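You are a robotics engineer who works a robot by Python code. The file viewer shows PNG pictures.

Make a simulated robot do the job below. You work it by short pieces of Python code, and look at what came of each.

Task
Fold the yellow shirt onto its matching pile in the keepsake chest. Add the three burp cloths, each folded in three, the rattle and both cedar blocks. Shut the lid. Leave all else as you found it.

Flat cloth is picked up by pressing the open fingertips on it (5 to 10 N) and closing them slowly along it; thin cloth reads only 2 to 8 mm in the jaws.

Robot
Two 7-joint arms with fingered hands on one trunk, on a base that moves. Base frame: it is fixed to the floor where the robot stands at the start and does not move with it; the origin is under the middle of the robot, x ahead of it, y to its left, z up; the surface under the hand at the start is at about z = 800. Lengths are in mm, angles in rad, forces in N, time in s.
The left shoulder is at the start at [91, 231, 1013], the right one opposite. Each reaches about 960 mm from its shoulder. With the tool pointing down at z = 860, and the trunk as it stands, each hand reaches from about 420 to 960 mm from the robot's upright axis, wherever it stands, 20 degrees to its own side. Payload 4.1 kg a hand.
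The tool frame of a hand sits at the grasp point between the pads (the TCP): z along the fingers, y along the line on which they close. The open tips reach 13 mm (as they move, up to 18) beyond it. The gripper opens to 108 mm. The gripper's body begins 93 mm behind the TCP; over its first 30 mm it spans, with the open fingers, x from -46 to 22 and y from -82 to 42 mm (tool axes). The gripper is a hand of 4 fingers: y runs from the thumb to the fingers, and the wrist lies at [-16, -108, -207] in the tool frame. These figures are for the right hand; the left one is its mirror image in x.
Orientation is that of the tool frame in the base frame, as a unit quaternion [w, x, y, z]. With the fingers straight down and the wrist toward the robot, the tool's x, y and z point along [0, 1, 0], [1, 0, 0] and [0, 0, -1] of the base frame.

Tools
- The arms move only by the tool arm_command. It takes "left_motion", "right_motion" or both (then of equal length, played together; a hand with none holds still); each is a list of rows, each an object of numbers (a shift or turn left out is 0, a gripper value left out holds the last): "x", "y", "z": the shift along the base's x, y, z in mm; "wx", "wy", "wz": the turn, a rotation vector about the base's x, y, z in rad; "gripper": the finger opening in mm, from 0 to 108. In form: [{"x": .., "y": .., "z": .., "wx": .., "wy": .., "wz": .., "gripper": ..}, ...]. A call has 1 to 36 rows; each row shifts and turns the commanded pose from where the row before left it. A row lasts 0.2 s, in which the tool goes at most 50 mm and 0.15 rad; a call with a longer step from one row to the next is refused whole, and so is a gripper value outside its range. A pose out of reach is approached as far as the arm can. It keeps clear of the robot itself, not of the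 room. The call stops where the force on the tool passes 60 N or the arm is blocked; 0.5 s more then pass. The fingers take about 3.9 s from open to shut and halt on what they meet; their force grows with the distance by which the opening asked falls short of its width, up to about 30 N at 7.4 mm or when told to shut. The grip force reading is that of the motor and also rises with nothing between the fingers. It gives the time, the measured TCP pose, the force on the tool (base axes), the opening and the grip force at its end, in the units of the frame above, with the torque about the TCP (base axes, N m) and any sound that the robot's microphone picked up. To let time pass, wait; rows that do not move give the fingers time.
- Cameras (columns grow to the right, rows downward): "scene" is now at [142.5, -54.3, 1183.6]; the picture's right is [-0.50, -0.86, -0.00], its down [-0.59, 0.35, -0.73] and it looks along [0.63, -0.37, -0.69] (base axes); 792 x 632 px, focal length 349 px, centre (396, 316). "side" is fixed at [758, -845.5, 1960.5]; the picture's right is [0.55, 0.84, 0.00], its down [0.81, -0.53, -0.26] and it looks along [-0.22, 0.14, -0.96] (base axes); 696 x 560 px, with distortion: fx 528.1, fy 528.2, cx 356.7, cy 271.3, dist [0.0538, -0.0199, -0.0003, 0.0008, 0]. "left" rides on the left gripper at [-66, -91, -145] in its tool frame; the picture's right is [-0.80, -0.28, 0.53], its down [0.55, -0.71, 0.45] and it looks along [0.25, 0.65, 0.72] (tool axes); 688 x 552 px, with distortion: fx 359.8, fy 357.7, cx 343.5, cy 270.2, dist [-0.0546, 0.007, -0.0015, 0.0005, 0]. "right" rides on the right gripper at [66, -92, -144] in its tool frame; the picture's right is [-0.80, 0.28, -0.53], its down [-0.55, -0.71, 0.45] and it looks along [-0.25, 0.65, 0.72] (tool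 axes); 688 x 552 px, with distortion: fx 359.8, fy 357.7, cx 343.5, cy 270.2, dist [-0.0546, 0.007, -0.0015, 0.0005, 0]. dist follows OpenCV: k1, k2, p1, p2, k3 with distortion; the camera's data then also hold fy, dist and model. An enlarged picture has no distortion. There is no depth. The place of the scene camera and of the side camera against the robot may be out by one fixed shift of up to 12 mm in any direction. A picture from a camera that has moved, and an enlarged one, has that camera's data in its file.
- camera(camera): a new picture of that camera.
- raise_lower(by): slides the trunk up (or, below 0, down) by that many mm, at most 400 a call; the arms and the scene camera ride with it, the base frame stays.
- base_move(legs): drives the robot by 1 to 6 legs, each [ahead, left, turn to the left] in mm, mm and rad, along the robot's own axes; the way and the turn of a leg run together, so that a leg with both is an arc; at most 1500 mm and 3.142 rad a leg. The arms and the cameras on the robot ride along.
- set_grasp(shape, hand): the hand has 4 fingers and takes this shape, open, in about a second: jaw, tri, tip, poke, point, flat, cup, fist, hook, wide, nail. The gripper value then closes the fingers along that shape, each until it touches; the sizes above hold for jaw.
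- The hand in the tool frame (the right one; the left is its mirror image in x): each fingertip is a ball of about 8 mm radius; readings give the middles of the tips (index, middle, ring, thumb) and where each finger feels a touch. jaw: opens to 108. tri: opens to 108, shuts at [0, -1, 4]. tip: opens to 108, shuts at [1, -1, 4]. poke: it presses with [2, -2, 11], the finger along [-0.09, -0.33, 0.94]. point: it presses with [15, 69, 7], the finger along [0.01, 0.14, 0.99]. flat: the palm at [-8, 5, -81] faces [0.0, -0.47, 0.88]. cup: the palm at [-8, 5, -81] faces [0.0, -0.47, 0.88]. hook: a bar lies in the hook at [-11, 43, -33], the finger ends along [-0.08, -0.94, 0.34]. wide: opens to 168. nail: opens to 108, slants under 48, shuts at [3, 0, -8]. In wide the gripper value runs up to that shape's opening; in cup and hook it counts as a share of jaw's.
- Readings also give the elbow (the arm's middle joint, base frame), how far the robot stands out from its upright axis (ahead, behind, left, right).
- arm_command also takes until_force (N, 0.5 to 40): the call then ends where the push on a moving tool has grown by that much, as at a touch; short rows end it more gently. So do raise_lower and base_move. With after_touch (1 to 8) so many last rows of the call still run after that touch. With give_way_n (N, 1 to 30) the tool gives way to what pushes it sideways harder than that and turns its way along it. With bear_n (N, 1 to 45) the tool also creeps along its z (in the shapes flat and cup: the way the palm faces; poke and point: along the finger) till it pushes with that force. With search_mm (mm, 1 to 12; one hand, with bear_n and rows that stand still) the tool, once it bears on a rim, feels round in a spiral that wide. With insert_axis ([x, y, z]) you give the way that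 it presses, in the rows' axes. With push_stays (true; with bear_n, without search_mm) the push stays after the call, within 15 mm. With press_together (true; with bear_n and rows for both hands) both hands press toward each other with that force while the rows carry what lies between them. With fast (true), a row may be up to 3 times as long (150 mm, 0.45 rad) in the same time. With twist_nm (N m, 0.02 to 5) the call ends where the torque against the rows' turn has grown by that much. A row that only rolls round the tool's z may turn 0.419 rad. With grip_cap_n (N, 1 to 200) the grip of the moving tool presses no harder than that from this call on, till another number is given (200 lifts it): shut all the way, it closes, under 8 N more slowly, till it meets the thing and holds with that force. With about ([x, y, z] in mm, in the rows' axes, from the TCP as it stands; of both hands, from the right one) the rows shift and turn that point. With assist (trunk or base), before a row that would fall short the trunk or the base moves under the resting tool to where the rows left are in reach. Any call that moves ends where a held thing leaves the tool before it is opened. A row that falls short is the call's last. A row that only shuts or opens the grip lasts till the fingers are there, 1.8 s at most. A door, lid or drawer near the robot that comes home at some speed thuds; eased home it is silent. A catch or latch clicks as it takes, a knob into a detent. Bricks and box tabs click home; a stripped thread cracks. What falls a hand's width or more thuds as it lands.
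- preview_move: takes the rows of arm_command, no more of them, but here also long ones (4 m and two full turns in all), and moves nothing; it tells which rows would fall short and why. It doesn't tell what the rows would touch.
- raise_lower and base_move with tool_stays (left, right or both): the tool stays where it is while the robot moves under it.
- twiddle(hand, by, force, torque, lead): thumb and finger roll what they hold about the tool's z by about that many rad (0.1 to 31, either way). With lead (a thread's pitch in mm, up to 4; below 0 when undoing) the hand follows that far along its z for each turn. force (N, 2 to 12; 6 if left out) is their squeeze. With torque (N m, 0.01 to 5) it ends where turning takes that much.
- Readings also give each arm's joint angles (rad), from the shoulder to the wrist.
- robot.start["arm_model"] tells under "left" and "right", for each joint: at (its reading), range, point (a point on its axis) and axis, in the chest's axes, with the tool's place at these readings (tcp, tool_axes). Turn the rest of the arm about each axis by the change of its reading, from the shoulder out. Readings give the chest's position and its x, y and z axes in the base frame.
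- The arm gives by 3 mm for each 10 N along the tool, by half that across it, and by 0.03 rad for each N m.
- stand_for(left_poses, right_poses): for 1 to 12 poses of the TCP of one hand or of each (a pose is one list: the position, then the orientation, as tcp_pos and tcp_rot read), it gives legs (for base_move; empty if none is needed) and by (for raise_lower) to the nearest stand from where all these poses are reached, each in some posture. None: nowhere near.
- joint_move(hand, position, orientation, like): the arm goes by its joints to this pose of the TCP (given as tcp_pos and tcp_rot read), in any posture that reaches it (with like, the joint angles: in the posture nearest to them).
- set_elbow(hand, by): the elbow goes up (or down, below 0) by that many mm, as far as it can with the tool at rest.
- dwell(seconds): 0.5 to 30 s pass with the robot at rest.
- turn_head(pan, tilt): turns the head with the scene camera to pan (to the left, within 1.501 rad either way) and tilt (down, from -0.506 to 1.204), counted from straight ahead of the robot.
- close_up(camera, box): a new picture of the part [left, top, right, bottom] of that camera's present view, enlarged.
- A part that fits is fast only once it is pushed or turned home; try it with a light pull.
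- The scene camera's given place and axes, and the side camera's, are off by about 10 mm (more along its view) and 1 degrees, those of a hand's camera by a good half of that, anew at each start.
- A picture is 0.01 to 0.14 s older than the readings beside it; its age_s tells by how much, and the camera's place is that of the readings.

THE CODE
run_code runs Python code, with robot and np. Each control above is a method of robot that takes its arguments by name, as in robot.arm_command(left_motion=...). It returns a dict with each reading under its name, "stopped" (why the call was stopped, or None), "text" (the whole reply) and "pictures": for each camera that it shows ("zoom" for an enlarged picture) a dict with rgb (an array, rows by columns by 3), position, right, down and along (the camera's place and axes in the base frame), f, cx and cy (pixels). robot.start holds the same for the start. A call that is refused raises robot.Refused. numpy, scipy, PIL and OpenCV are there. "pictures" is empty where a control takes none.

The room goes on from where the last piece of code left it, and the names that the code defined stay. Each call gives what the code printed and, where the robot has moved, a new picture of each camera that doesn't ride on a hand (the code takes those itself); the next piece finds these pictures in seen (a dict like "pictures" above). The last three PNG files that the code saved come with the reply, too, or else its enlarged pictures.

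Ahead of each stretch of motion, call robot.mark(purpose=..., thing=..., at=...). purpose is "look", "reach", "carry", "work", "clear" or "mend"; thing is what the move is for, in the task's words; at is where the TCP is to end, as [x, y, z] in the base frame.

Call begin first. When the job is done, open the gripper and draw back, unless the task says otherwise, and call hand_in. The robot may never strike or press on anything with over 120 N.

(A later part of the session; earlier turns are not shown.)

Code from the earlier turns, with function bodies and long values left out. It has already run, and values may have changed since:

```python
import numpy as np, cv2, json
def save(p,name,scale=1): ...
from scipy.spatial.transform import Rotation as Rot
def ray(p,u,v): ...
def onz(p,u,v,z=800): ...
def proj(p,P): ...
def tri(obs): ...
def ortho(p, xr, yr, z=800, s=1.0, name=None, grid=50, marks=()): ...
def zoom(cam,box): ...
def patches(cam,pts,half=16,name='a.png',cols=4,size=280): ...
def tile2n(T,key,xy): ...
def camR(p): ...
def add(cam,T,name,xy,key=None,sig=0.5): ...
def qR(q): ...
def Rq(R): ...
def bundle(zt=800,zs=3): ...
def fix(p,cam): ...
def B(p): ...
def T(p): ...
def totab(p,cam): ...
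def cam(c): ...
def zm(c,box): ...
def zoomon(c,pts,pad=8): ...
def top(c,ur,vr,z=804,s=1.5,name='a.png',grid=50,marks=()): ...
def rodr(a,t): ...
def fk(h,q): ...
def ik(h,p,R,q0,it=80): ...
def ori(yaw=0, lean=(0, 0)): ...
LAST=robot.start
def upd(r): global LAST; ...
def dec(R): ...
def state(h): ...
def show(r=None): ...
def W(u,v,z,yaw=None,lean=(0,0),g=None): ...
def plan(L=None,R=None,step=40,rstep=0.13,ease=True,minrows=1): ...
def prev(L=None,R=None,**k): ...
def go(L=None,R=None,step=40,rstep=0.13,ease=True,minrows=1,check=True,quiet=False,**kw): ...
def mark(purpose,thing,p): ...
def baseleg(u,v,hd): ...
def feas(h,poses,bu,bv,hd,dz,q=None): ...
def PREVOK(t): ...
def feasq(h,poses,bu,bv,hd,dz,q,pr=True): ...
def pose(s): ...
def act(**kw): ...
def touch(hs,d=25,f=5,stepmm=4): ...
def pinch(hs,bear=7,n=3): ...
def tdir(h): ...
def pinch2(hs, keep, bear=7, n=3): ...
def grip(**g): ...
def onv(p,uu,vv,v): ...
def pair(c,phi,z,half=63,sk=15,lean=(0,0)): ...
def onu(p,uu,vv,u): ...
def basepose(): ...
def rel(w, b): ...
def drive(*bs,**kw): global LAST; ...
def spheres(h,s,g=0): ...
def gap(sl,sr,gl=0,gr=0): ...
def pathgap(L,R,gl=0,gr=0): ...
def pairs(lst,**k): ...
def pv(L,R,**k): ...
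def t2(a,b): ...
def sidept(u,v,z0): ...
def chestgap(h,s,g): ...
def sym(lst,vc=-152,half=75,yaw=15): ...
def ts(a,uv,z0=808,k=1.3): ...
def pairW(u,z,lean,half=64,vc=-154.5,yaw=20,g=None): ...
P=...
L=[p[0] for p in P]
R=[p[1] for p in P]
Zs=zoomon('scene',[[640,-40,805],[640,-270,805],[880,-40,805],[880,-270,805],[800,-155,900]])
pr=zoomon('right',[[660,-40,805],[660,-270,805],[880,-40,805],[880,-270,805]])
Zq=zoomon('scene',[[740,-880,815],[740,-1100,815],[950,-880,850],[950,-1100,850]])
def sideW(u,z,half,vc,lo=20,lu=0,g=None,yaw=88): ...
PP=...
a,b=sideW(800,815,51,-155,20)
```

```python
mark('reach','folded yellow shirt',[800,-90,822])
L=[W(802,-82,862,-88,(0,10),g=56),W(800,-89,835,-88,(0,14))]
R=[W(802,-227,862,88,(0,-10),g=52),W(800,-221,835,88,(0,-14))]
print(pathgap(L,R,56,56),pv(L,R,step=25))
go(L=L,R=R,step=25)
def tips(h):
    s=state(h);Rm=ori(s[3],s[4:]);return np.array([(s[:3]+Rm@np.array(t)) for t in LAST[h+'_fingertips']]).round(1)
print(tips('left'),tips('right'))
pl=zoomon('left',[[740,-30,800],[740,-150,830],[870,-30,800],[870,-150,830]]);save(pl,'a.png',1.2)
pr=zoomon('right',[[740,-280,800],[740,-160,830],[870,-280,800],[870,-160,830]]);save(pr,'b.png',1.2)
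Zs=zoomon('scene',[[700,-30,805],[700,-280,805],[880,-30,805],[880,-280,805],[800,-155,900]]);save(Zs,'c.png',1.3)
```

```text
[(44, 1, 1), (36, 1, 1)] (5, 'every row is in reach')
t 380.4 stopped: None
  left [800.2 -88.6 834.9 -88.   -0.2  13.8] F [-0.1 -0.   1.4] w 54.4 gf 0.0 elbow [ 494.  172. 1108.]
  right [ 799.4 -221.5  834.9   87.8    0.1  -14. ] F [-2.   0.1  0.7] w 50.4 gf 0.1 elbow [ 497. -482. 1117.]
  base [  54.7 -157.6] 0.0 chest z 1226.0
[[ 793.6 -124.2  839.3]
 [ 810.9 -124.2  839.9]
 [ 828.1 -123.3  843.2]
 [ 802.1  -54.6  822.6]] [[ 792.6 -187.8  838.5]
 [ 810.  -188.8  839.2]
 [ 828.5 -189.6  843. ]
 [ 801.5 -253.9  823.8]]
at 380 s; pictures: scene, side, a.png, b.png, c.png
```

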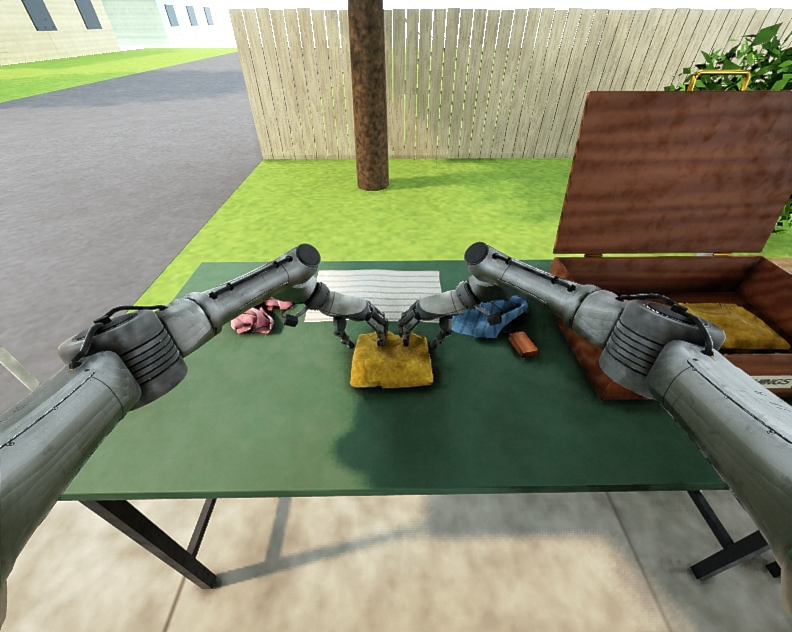

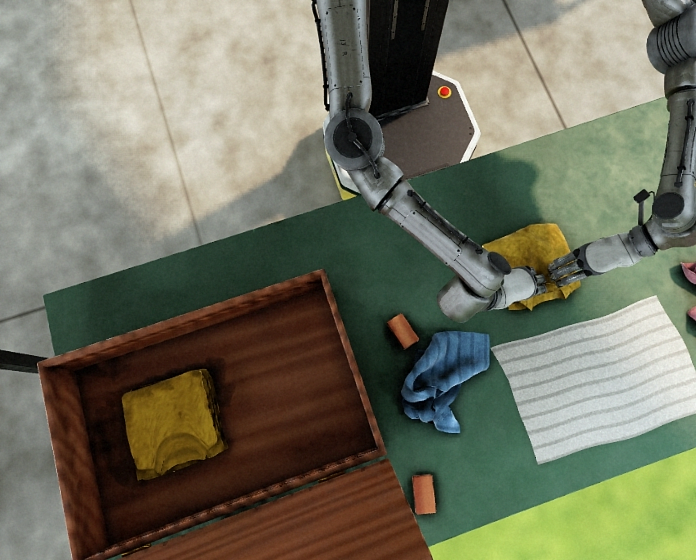

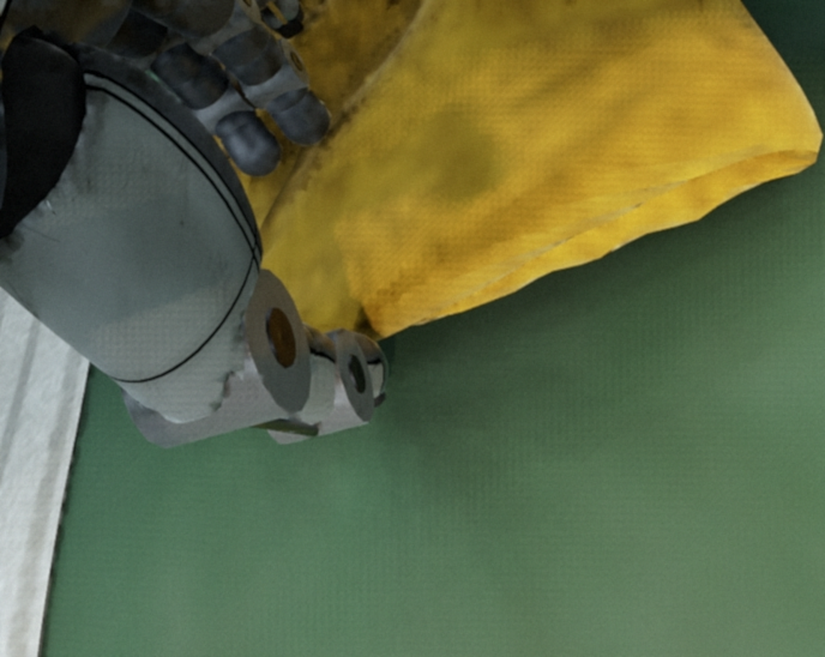

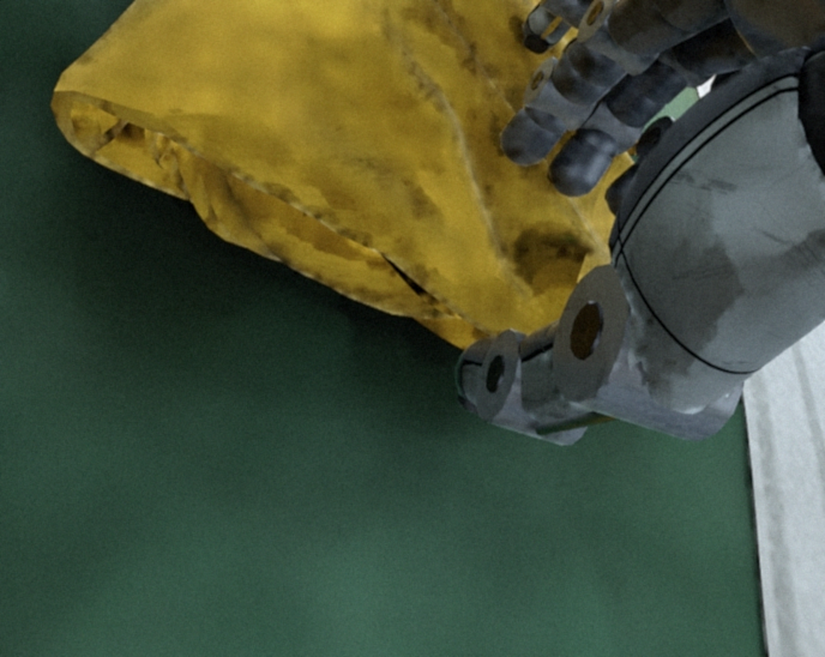

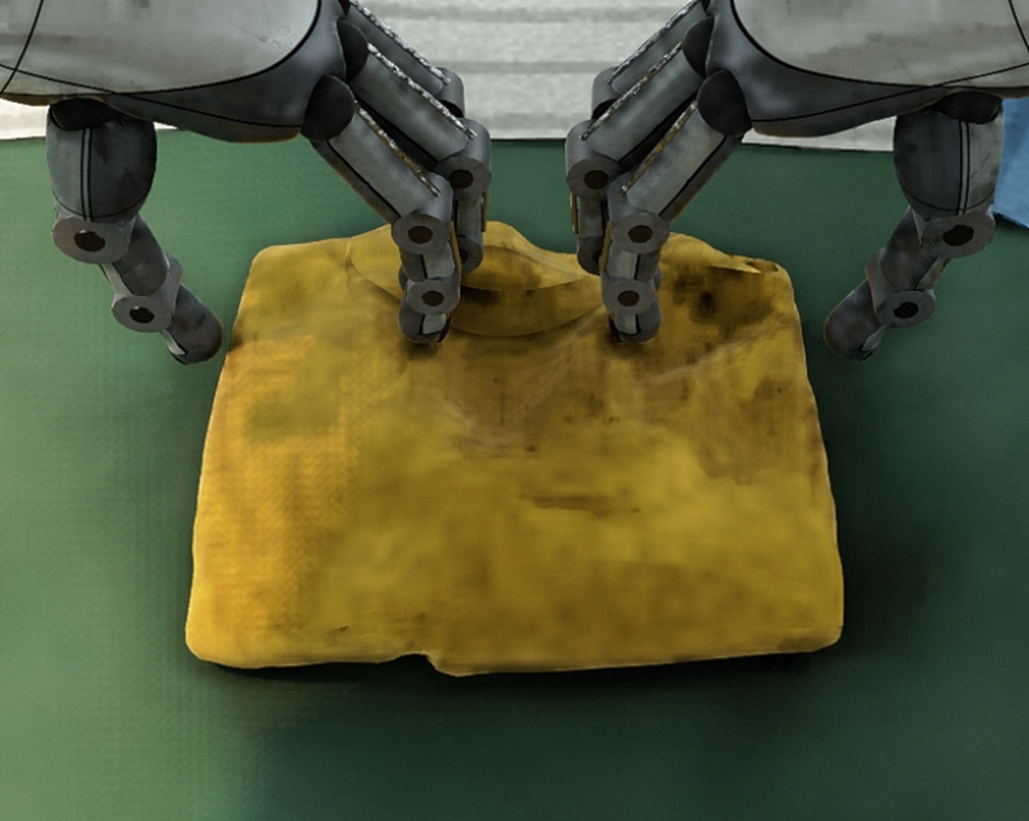

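```python
def scooprows(h,t=12,lmax=30,zth=None,drift=0.12,n=3,inner='fingers'):
    # outer digit slides on the table, inner digit stays on the cloth; the hand leans more as it shuts
    s0=state(h);w0=LAST[h+'_grip_width'];Rm=ori(s0[3],s0[4:]);sg=1 if inner=='fingers' else -1
    yh=np.array([np.cos(np.radians(s0[3])),np.sin(np.radians(s0[3]))])*sg   # outer -> inner
    l0=-float(s0[4:]@yh);lp=s0[4:]+l0*yh
    y0=w0/2+8;pin=s0[:3]+Rm@np.array([0,sg*y0,4.]);pout=s0[:3]+Rm@np.array([0,-sg*y0,3.5])
    z=pout[2] if zth is None else zth
    k=int(np.ceil((w0-4)/5.5));S=[s0];rows=[{'z':0.0}]
    for i in range(1,k+1):
        y=max(w0-5.5*i,4)/2+8;l=min(lmax,max(l0,np.degrees(np.arcsin(min(1,t/(2*y))))))
        ln=lp-l*yh;Ri=ori(s0[3],ln);p=np.zeros(3)
        p[:2]=pin[:2]-yh*drift*2*(y0-y)-(Ri@np.array([0,sg*y,4.]))[:2];p[2]=z-(Ri@np.array([0,-sg*y,3.5]))[2]
        s=np.r_[p,s0[3],ln];d=B(s[:3]-S[-1][:3]);wv=B(Rot.from_matrix(Ri@ori(S[-1][3],S[-1][4:]).T).as_rotvec())
        rows.append(dict(zip(['x','y','z','wx','wy','wz'],[round(float(a),4) for a in np.r_[d,wv]])));S.append(s)
    rows[1]['gripper']=0.0
    return rows+[{'z':0.0} for _ in range(n)],S
go(L=[W(800,-88,827,-88,(0,14))],R=[W(800,-221,826,88,(0,-14))],step=10,quiet=True)
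touch(['left','right'],d=9,stepmm=3)
print(tips('left'),tips('right'))
rl,Sl=scooprows('left',zth=808.8);rr,Sr=scooprows('right',zth=808.8)
while len(rr)<len(rl): rr.append({'z':0.0})
while len(rl)<len(rr): rl.append({'z':0.0})
print(np.array(Sl).round(1),np.array(Sr).round(1))
print(robot.preview_move(left_motion=rl,right_motion=rr)['text'])
```

```text
t 383.0 stopped: stopped in row 3 (right hand): the force on the tool changed by as much as was asked; the commanded pose now lies on the row's line, as far along as the tool got
  left [800.5 -87.7 822.2 -88.   -0.3  13.7] F [ 0.6 -0.7  2.5] w 54.4 gf 0.0 elbow [ 493.  163. 1102.]
  right [ 801.  -221.   821.9   87.9   -0.3  -13.8] F [-1.6 -0.5  3.3] w 51.0 gf 0.0 elbow [ 496. -472. 1110.]
  base [  54.7 -157.6] 0.0 chest z 1226.0
  ! left_touch: [-, -, -, [0.6, -39.4, 13.0]]
  ! right_touch: [-, -, -, [0.4, -37.8, 12.9]]
[[ 793.9 -123.3  826.5]
 [ 811.2 -123.4  827.1]
 [ 828.4 -122.4  830.5]
 [ 802.4  -53.7  810. ]] [[ 793.4 -187.6  826.1]
 [ 811.6 -188.2  826.2]
 [ 830.  -189.   830.1]
 [ 803.3 -253.4  810.9]]
[[ 800.5  -87.7  822.2  -88.    -0.3   13.7]
 [ 800.5  -89.8  819.9  -88.    -0.3   13.7]
 [ 800.6  -91.8  819.2  -88.    -0.3   13.7]
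 [ 800.7  -93.8  818.6  -88.    -0.3   13.7]
 [ 800.8  -95.8  818.2  -88.    -0.3   14.4]
 [ 800.8  -97.9  818.2  -88.    -0.4   16.2]
 [ 800.9  -99.9  818.1  -88.    -0.4   18.7]
 [ 801.  -102.   818.   -88.    -0.6   22.1]
 [ 801.  -104.   817.9  -88.    -0.7   27. ]
 [ 801.1 -105.9  817.1  -88.    -0.8   30. ]
 [ 801.1 -106.2  816.8  -88.    -0.8   30. ]] [[ 801.  -221.   821.9   87.9   -0.3  -13.8]
 [ 801.1 -219.   819.5   87.9   -0.3  -13.8]
 [ 801.1 -217.   818.9   87.9   -0.3  -13.8]
 [ 801.2 -214.9  818.2   87.9   -0.3  -13.8]
 [ 801.3 -212.9  818.2   87.9   -0.4  -15.5]
 [ 801.4 -210.8  818.1   87.9   -0.5  -17.7]
 [ 801.4 -208.8  818.1   87.9   -0.6  -20.7]
 [ 801.5 -206.7  818.    87.9   -0.7  -24.9]
 [ 801.6 -204.7  817.6   87.9   -0.9  -30. ]
 [ 801.6 -203.8  816.8   87.9   -0.9  -30. ]]
every row is in reach
left fingertips at the last pose, as now bent (base frame): [[732.0, -336.0, 831.0], [750.0, -341.0, 831.0], [767.0, -343.0, 835.0], [756.0, -278.0, 796.0]]
right fingertips at the last pose, as now bent (base frame): [[723.0, -368.0, 830.0], [740.0, -373.0, 830.0], [758.0, -380.0, 834.0], [718.0, -428.0, 797.0]]
at 383 s; pictures: scene, side
```

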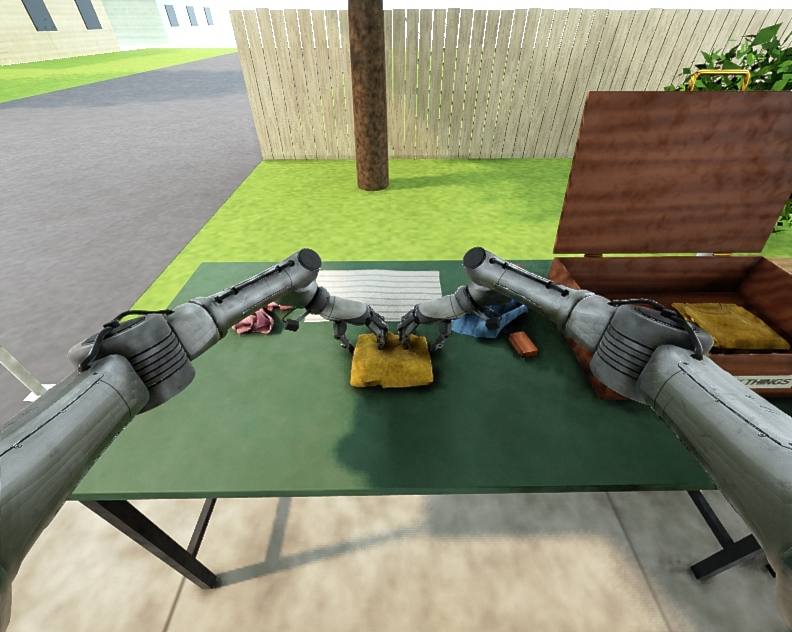

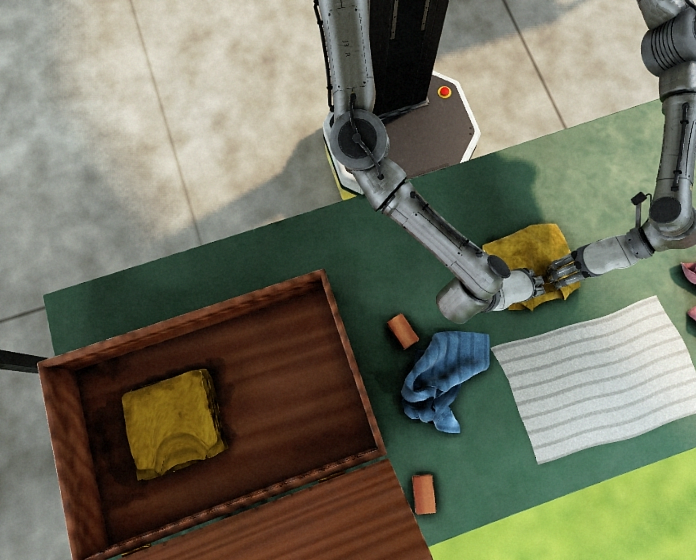

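```python
rl,Sl=scooprows('left',zth=809.6);rr,Sr=scooprows('right',zth=810.1)
while len(rr)<len(rl): rr.append({'z':0.0})
while len(rl)<len(rr): rl.append({'z':0.0})
r=act(left_motion=rl,right_motion=rr,bear_n=8);show(r)
print(LAST['left_fingertips'],LAST['right_fingertips']);print(tips('left'),tips('right'))
pl=zoomon('left',[[700,-50,800],[700,-170,840],[870,-50,800],[870,-170,840]]);save(pl,'a.png',1.2)
pr=zoomon('right',[[700,-260,800],[700,-140,840],[870,-260,800],[870,-140,840]]);save(pr,'b.png',1.2)
Zs=zoomon('scene',[[660,-30,805],[660,-280,805],[880,-30,805],[880,-280,805],[800,-155,900]]);save(Zs,'c.png',1.3)
```

```text
t 386.5 stopped: None
  left [ 802.6 -104.1  820.8  -87.9   -0.3   27.2] F [-0.4  2.1  9.9] w 9.3 gf 0.1 elbow [ 496.  120. 1090.]
  right [ 804.7 -205.6  820.1   88.    -1.   -29. ] F [-0.1 -2.  10. ] w 0.0 gf 16.4 elbow [ 501. -410. 1099.]
  base [  54.8 -157.6] -0.0 chest z 1226.2
  ! left_touch: [-, -, -, [-4.1, -18.9, 12.4]]
  ! right_touch: [-, -, -, [3.6, -16.9, 12.5]]
  ! right hand out of reach, approached as far as the arm can: row 9 (row 9: the arm is stretched; short by 0.0 mm and 0.017 rad)
[[-9.1, 13.1, 5.4], [9.3, 9.2, 5.3], [26.7, 6.3, 1.0], [-0.2, -15.9, 3.4]] [[10.4, 5.4, 6.5], [-9.2, 7.3, 6.1], [-27.8, 1.1, -0.4], [-0.1, -13.6, 4.6]]
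[[ 794.  -118.6  822.1]
 [ 812.2 -114.4  820.2]
 [ 829.5 -109.3  822.5]
 [ 801.9  -91.6  810.5]] [[ 794.6 -197.4  817. ]
 [ 814.2 -196.6  818.3]
 [ 832.5 -205.8  821. ]
 [ 804.5 -215.3  809.5]]
at 388 s; pictures: scene, side, a.png, b.png, c.png
```

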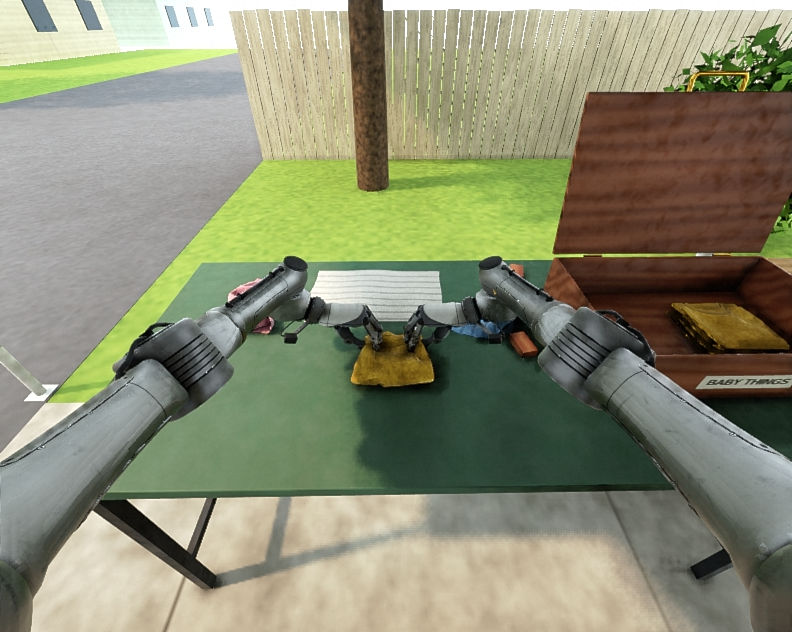

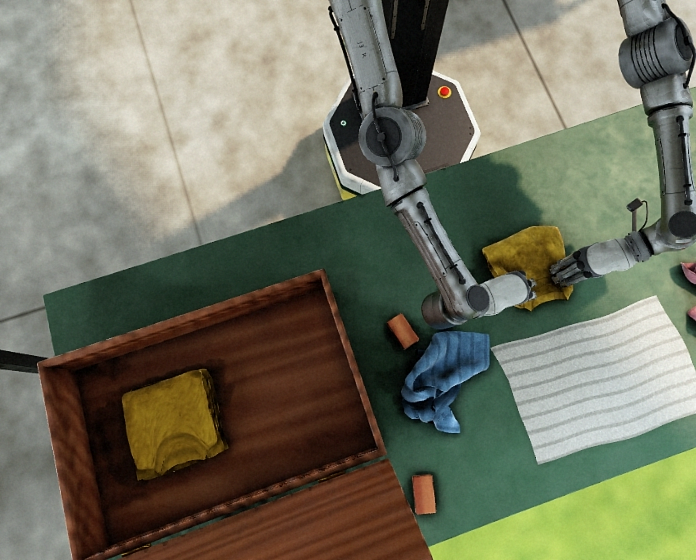

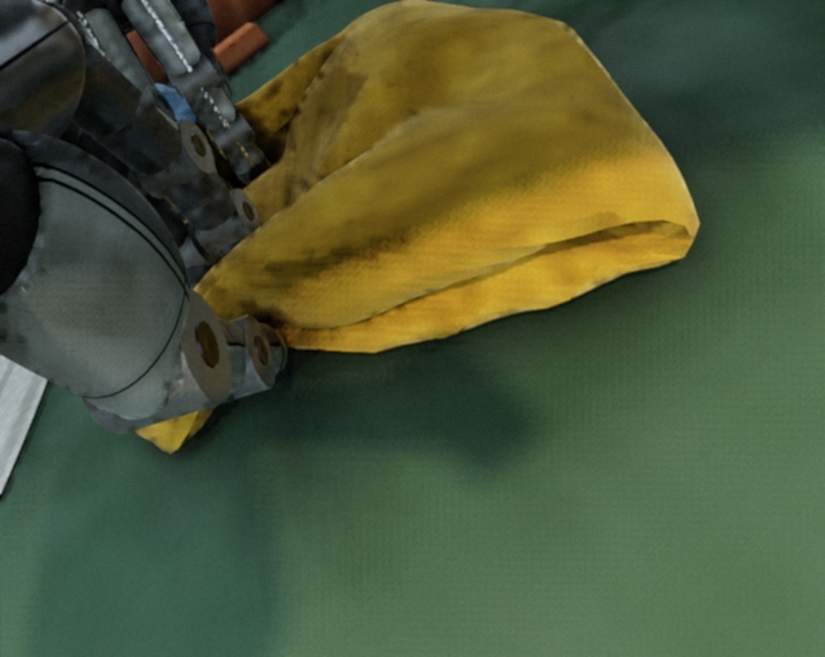

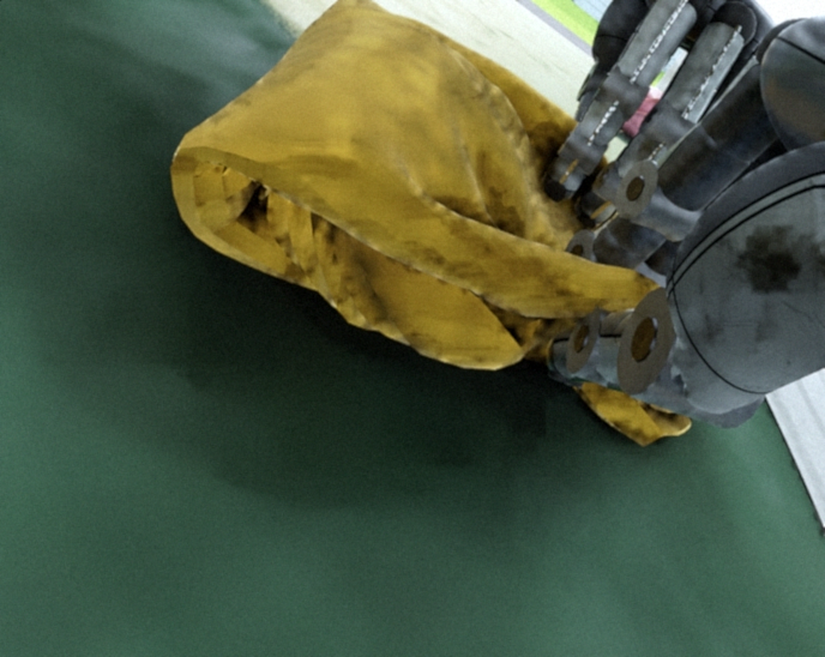

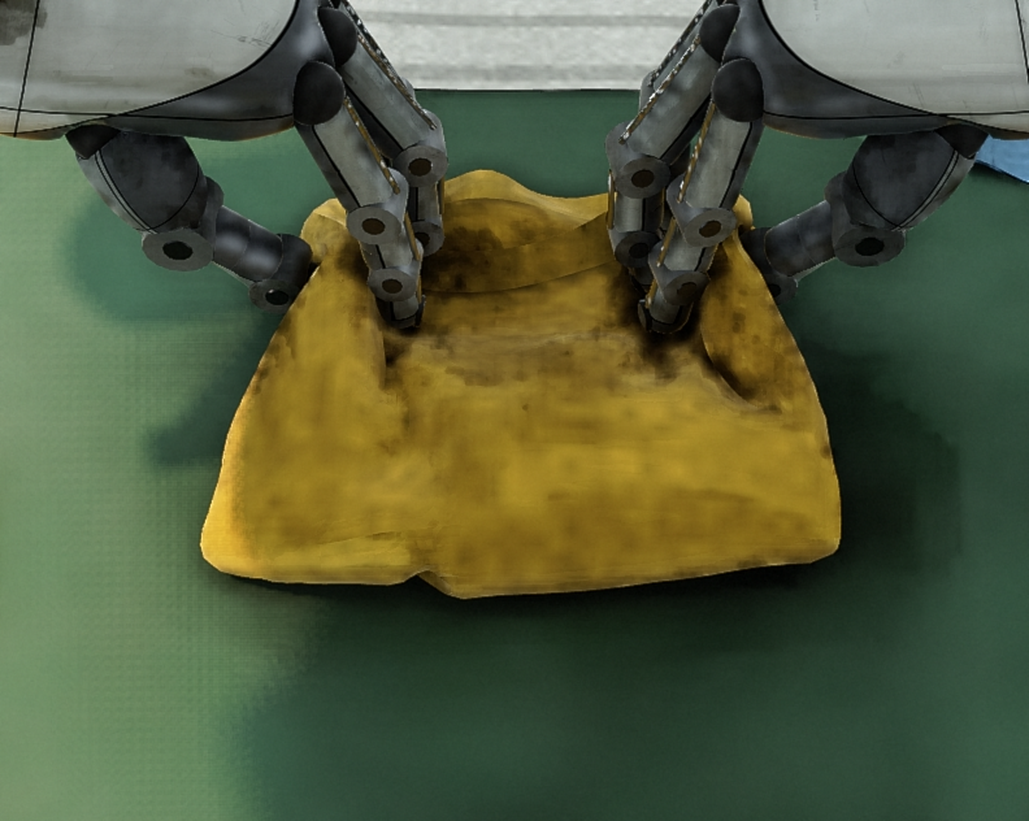

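```python
d=B([0,-2.0,0])
r=act(left_motion=[{'x':float(d[0]),'y':float(d[1]),'z':-0.7,'gripper':0.0},{'x':float(d[0]),'y':float(d[1]),'z':-0.7},{'z':0.0},{'z':0.0}],right_motion=[{'gripper':0.0},{'z':0.0},{'z':0.0},{'z':0.0}]);show(r)
print(LAST['left_fingertips'],LAST['right_fingertips'])
mark('carry','folded yellow shirt',[875,-990,865])
a,b=sideW(795,862,51,-156,25)
go(L=[a],R=[b],step=12)
print(LAST['left_fingertips'],LAST['right_fingertips'])
pl=zoomon('left',[[680,-50,800],[680,-200,840],[870,-50,800],[870,-170,880]]);save(pl,'a.png',1.2)
pr=zoomon('right',[[680,-260,800],[680,-110,840],[870,-260,800],[870,-140,880]]);save(pr,'b.png',1.2)
Zs=zoomon('scene',[[660,-30,805],[660,-280,805],[880,-30,805],[880,-280,805],[800,-155,930]]);save(Zs,'c.png',1.3)
```

```text
t 389.1 stopped: None
  left [ 802.7 -108.5  820.1  -88.    -0.2   27.6] F [-0.7  1.2  8.1] w 0.0 gf 29.7 elbow [ 496.  115. 1091.]
  right [ 804.2 -204.6  818.9   87.8   -0.9  -29. ] F [-1.6  0.9  7.5] w 0.0 gf 30.5 elbow [ 501. -407. 1099.]
  base [  54.8 -157.6] 0.0 chest z 1226.1
  ! right_touch: [-, -, -, [4.2, -15.2, 13.2]]
[[-9.1, 8.6, 4.5], [10.3, 6.7, 7.4], [27.1, 1.6, 1.2], [-0.5, -11.4, 3.1]] [[10.9, 4.5, 5.1], [-7.4, 6.9, 6.4], [-28.1, -0.2, -0.5], [0.6, -10.5, 2.4]]
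t 390.6 stopped: None
  left [ 793.4 -105.   859.3  -87.9   -0.3   25.1] F [0.2 0.1 0.8] w 0.0 gf 30.1 elbow [ 483.  184. 1091.]
  right [ 791.8 -206.7  859.8   88.2    0.1  -24.8] F [-2.2  1.4 -1.3] w 0.0 gf 29.4 elbow [ 482. -492. 1087.]
  base [  54.7 -157.5] 0.0 chest z 1226.5
[[-9.1, 8.6, 4.5], [10.3, 6.7, 7.4], [27.1, 1.6, 1.2], [-0.5, -11.4, 3.1]] [[10.9, 4.5, 5.1], [-9.3, 6.0, 6.7], [-28.1, -0.2, -0.5], [0.6, -10.5, 2.4]]
at 391 s; pictures: scene, side, a.png, b.png, c.png
```

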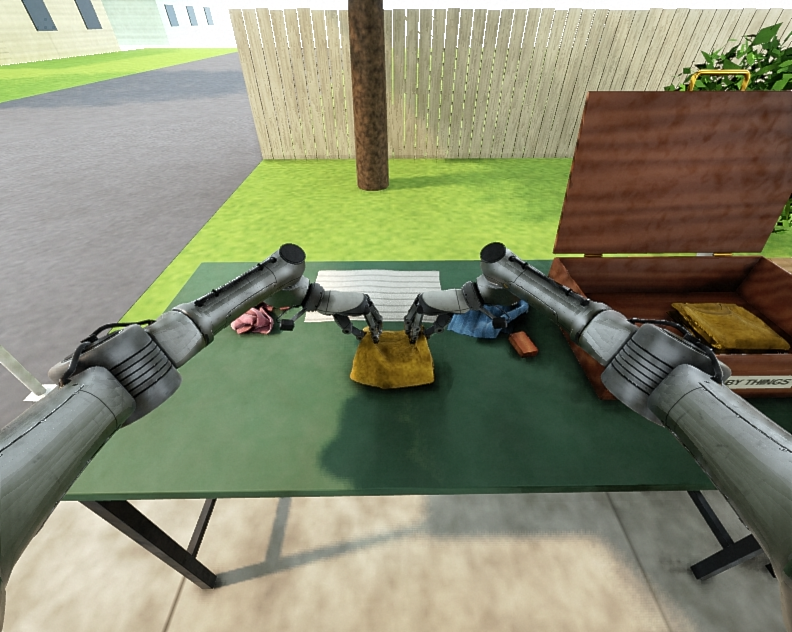

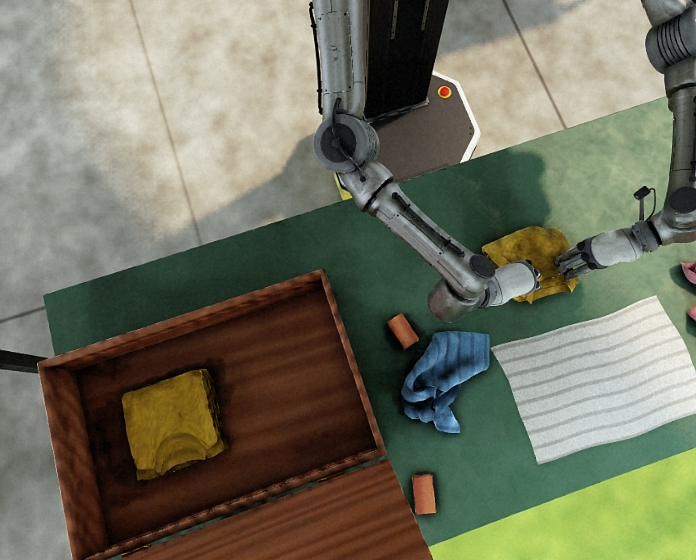

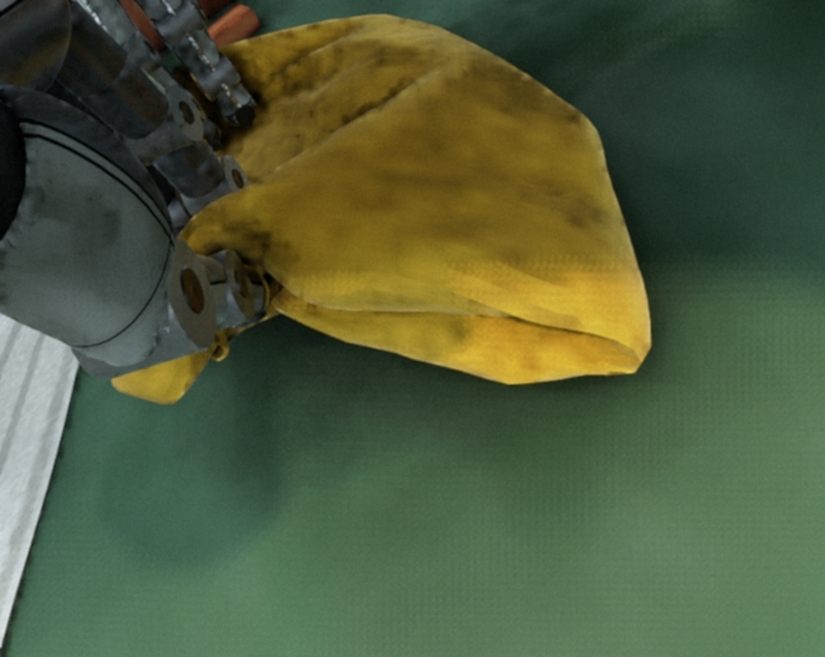

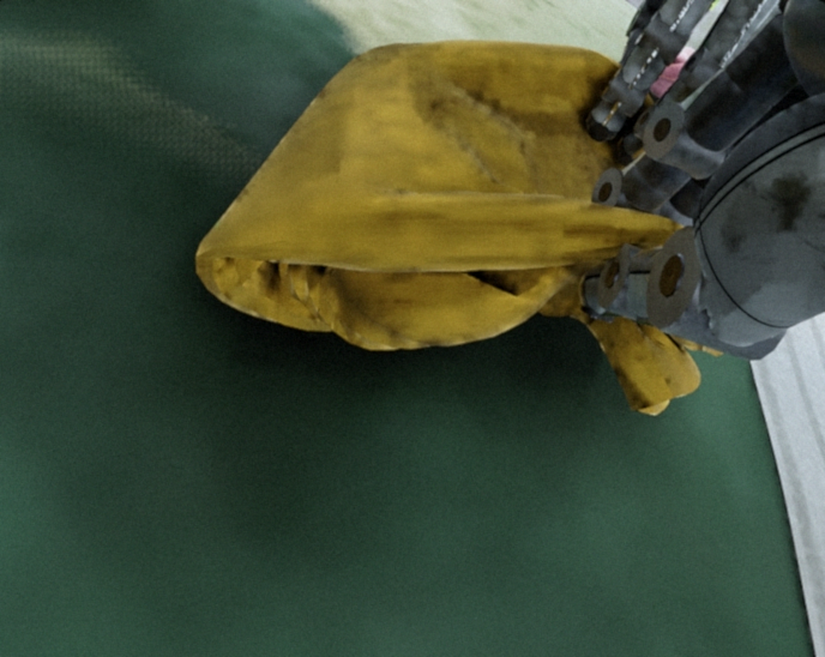

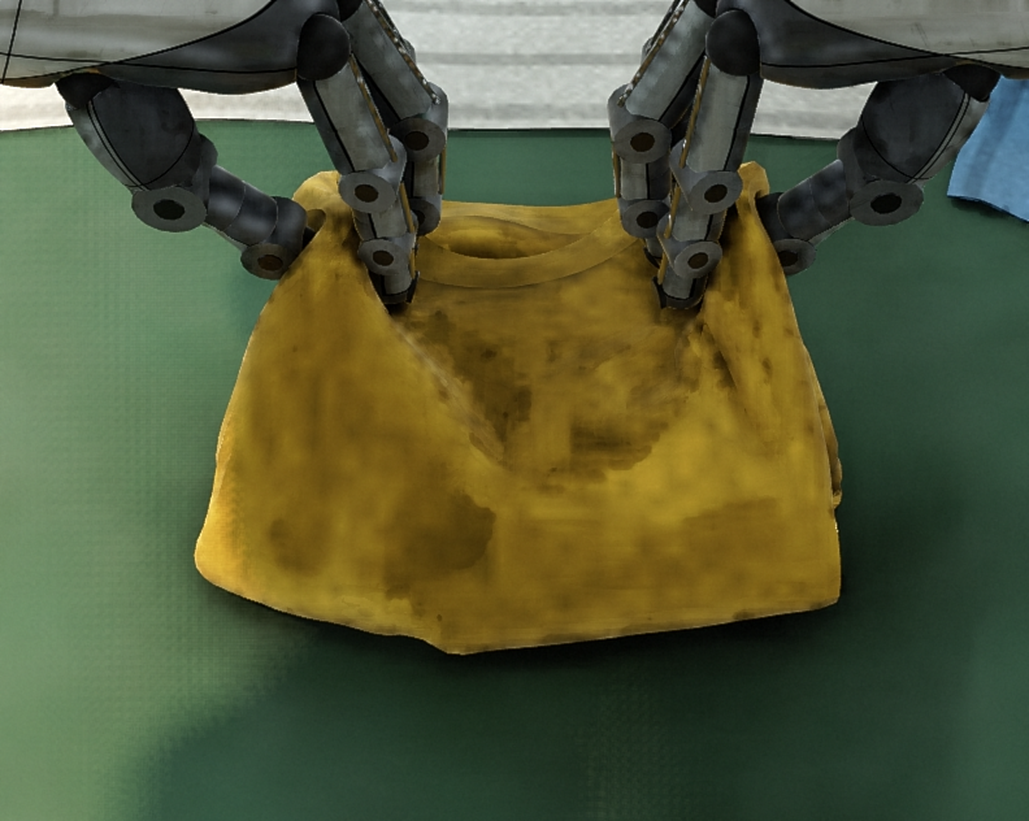

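```python
P=[sideW(765,925,51,-156,24),sideW(715,1010,51,-180,22),sideW(650,1100,51,-250,20)]
L=[p[0] for p in P];R=[p[1] for p in P]
print(pathgap(L,R),pv(L,R,step=30))
go(L=L,R=R,step=30)
print(LAST['left_fingertips'],LAST['right_fingertips'])
save(cam('left'),'a.png',1.2);save(cam('right'),'b.png',1.2)
Zs=zoomon('scene',[[600,-130,950],[600,-370,950],[700,-130,1150],[700,-370,1150]]);save(Zs,'c.png',1.2)
```

```text
[(61, 1, 1), (57, 2, 2), (53, 2, 2)] (12, 'every row is in reach')
t 393.7 stopped: None
  left [ 649.2 -199.8 1100.2  -88.1    0.1   19.8] F [ 0.1 -0.7  1.5] w 0.0 gf 30.0 elbow [ 480.  268. 1246.]
  right [ 649.6 -301.6 1100.5   88.2    0.1  -20.2] F [-1.7  0.7  0.6] w 0.0 gf 30.0 elbow [ 389. -685. 1217.]
  base [  54.7 -157.6] 0.0 chest z 1224.4
[[-9.1, 8.6, 4.5], [10.3, 6.7, 7.4], [27.1, 1.6, 1.2], [-0.9, -9.6, 2.0]] [[10.9, 4.5, 5.1], [-9.3, 6.0, 6.7], [-28.1, -0.2, -0.5], [0.6, -10.5, 2.4]]
at 395 s; pictures: scene, side, a.png, b.png, c.png
```

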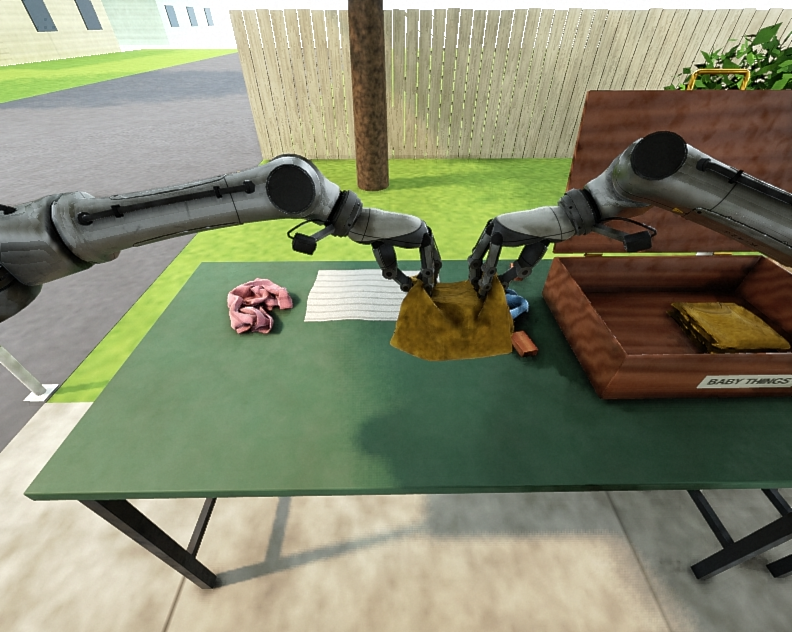

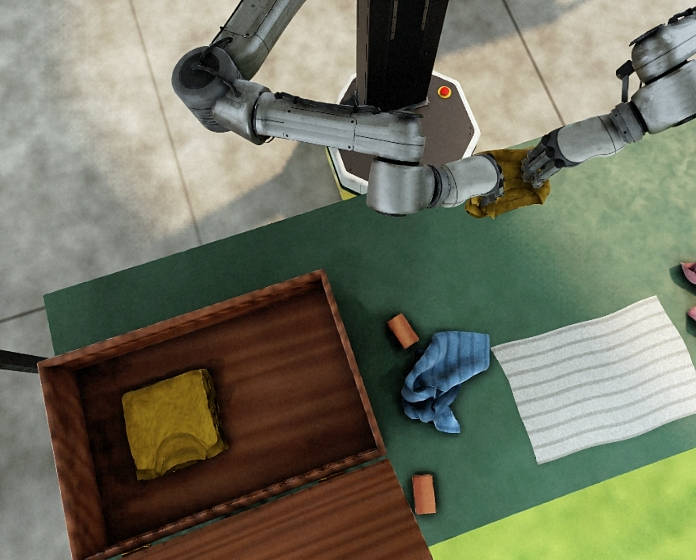

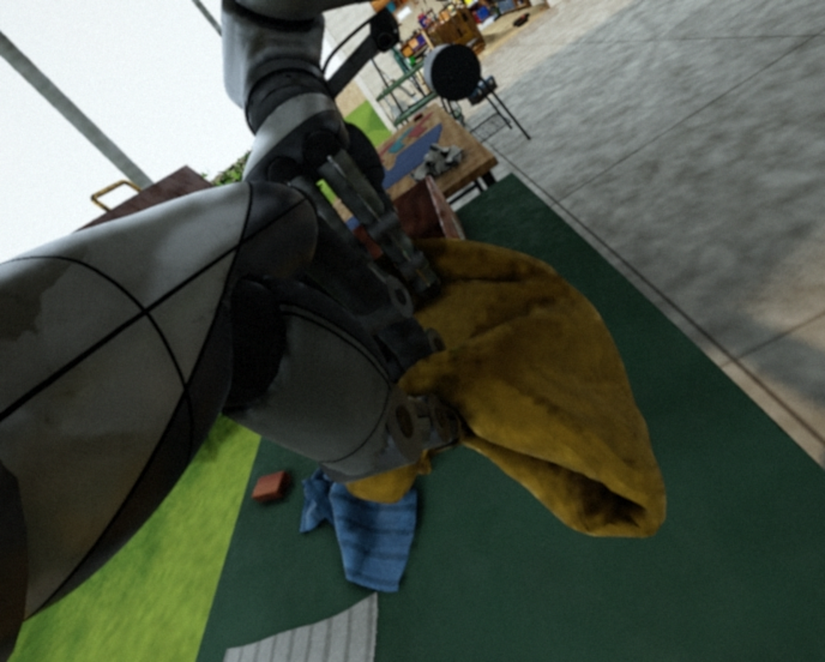

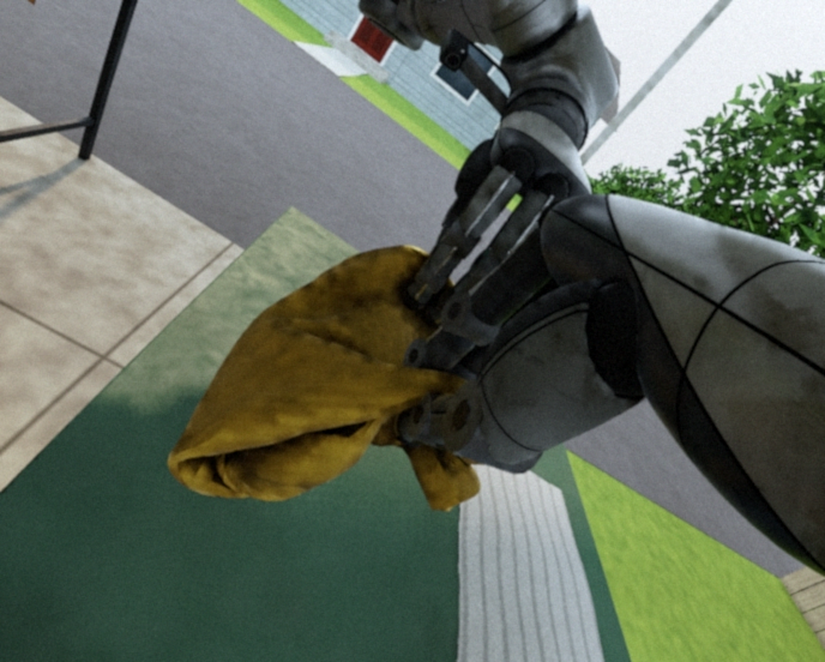

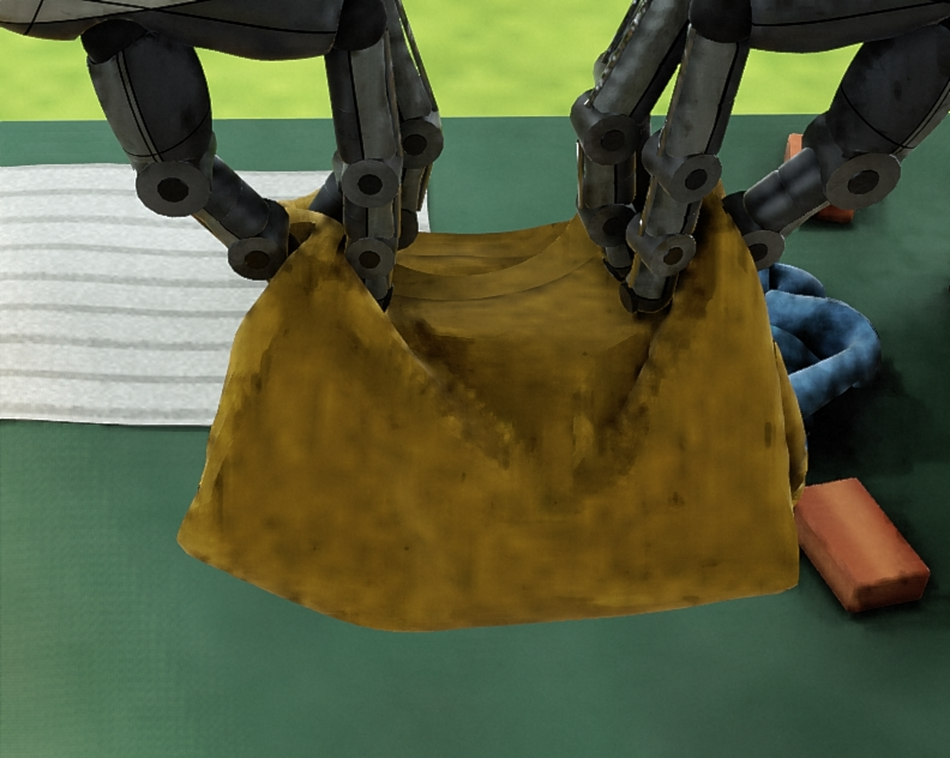

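```python
drive((200,-850,0))
print(LAST['left_fingertips'],LAST['right_fingertips'])
Zs=zoomon('scene',[[680,-800,850],[680,-1120,850],[950,-800,850],[950,-1120,850],[800,-950,1130]]);save(Zs,'c.png',1.3)
pl=cam('left');save(pl,'a.png',1.3);pr=cam('right');save(pr,'b.png',1.3)
```

```text
t 402.8 stopped: None
  left [ 791.3 -894.2 1100.3  -88.2    0.2   19.8] F [ 0.6 -1.5  0.3] w 0.0 gf 30.0 elbow [ 623. -426. 1246.]
  right [ 791.7 -995.9 1100.7   88.1    0.1  -20.2] F [-1.5  1.3 -0.8] w 0.0 gf 29.5 elbow [  531. -1378.  1217.]
  base [ 199.2 -850.4] -0.0 chest z 1224.4
[[-9.3, 8.2, 6.3], [10.2, 7.0, 7.2], [26.3, 0.4, 0.1], [-1.0, -10.0, 3.1]] [[10.9, 4.5, 5.1], [-9.3, 6.0, 6.7], [-28.1, -0.2, -0.5], [0.6, -10.5, 2.4]]
at 403 s; pictures: scene, side, c.png, a.png, b.png
```

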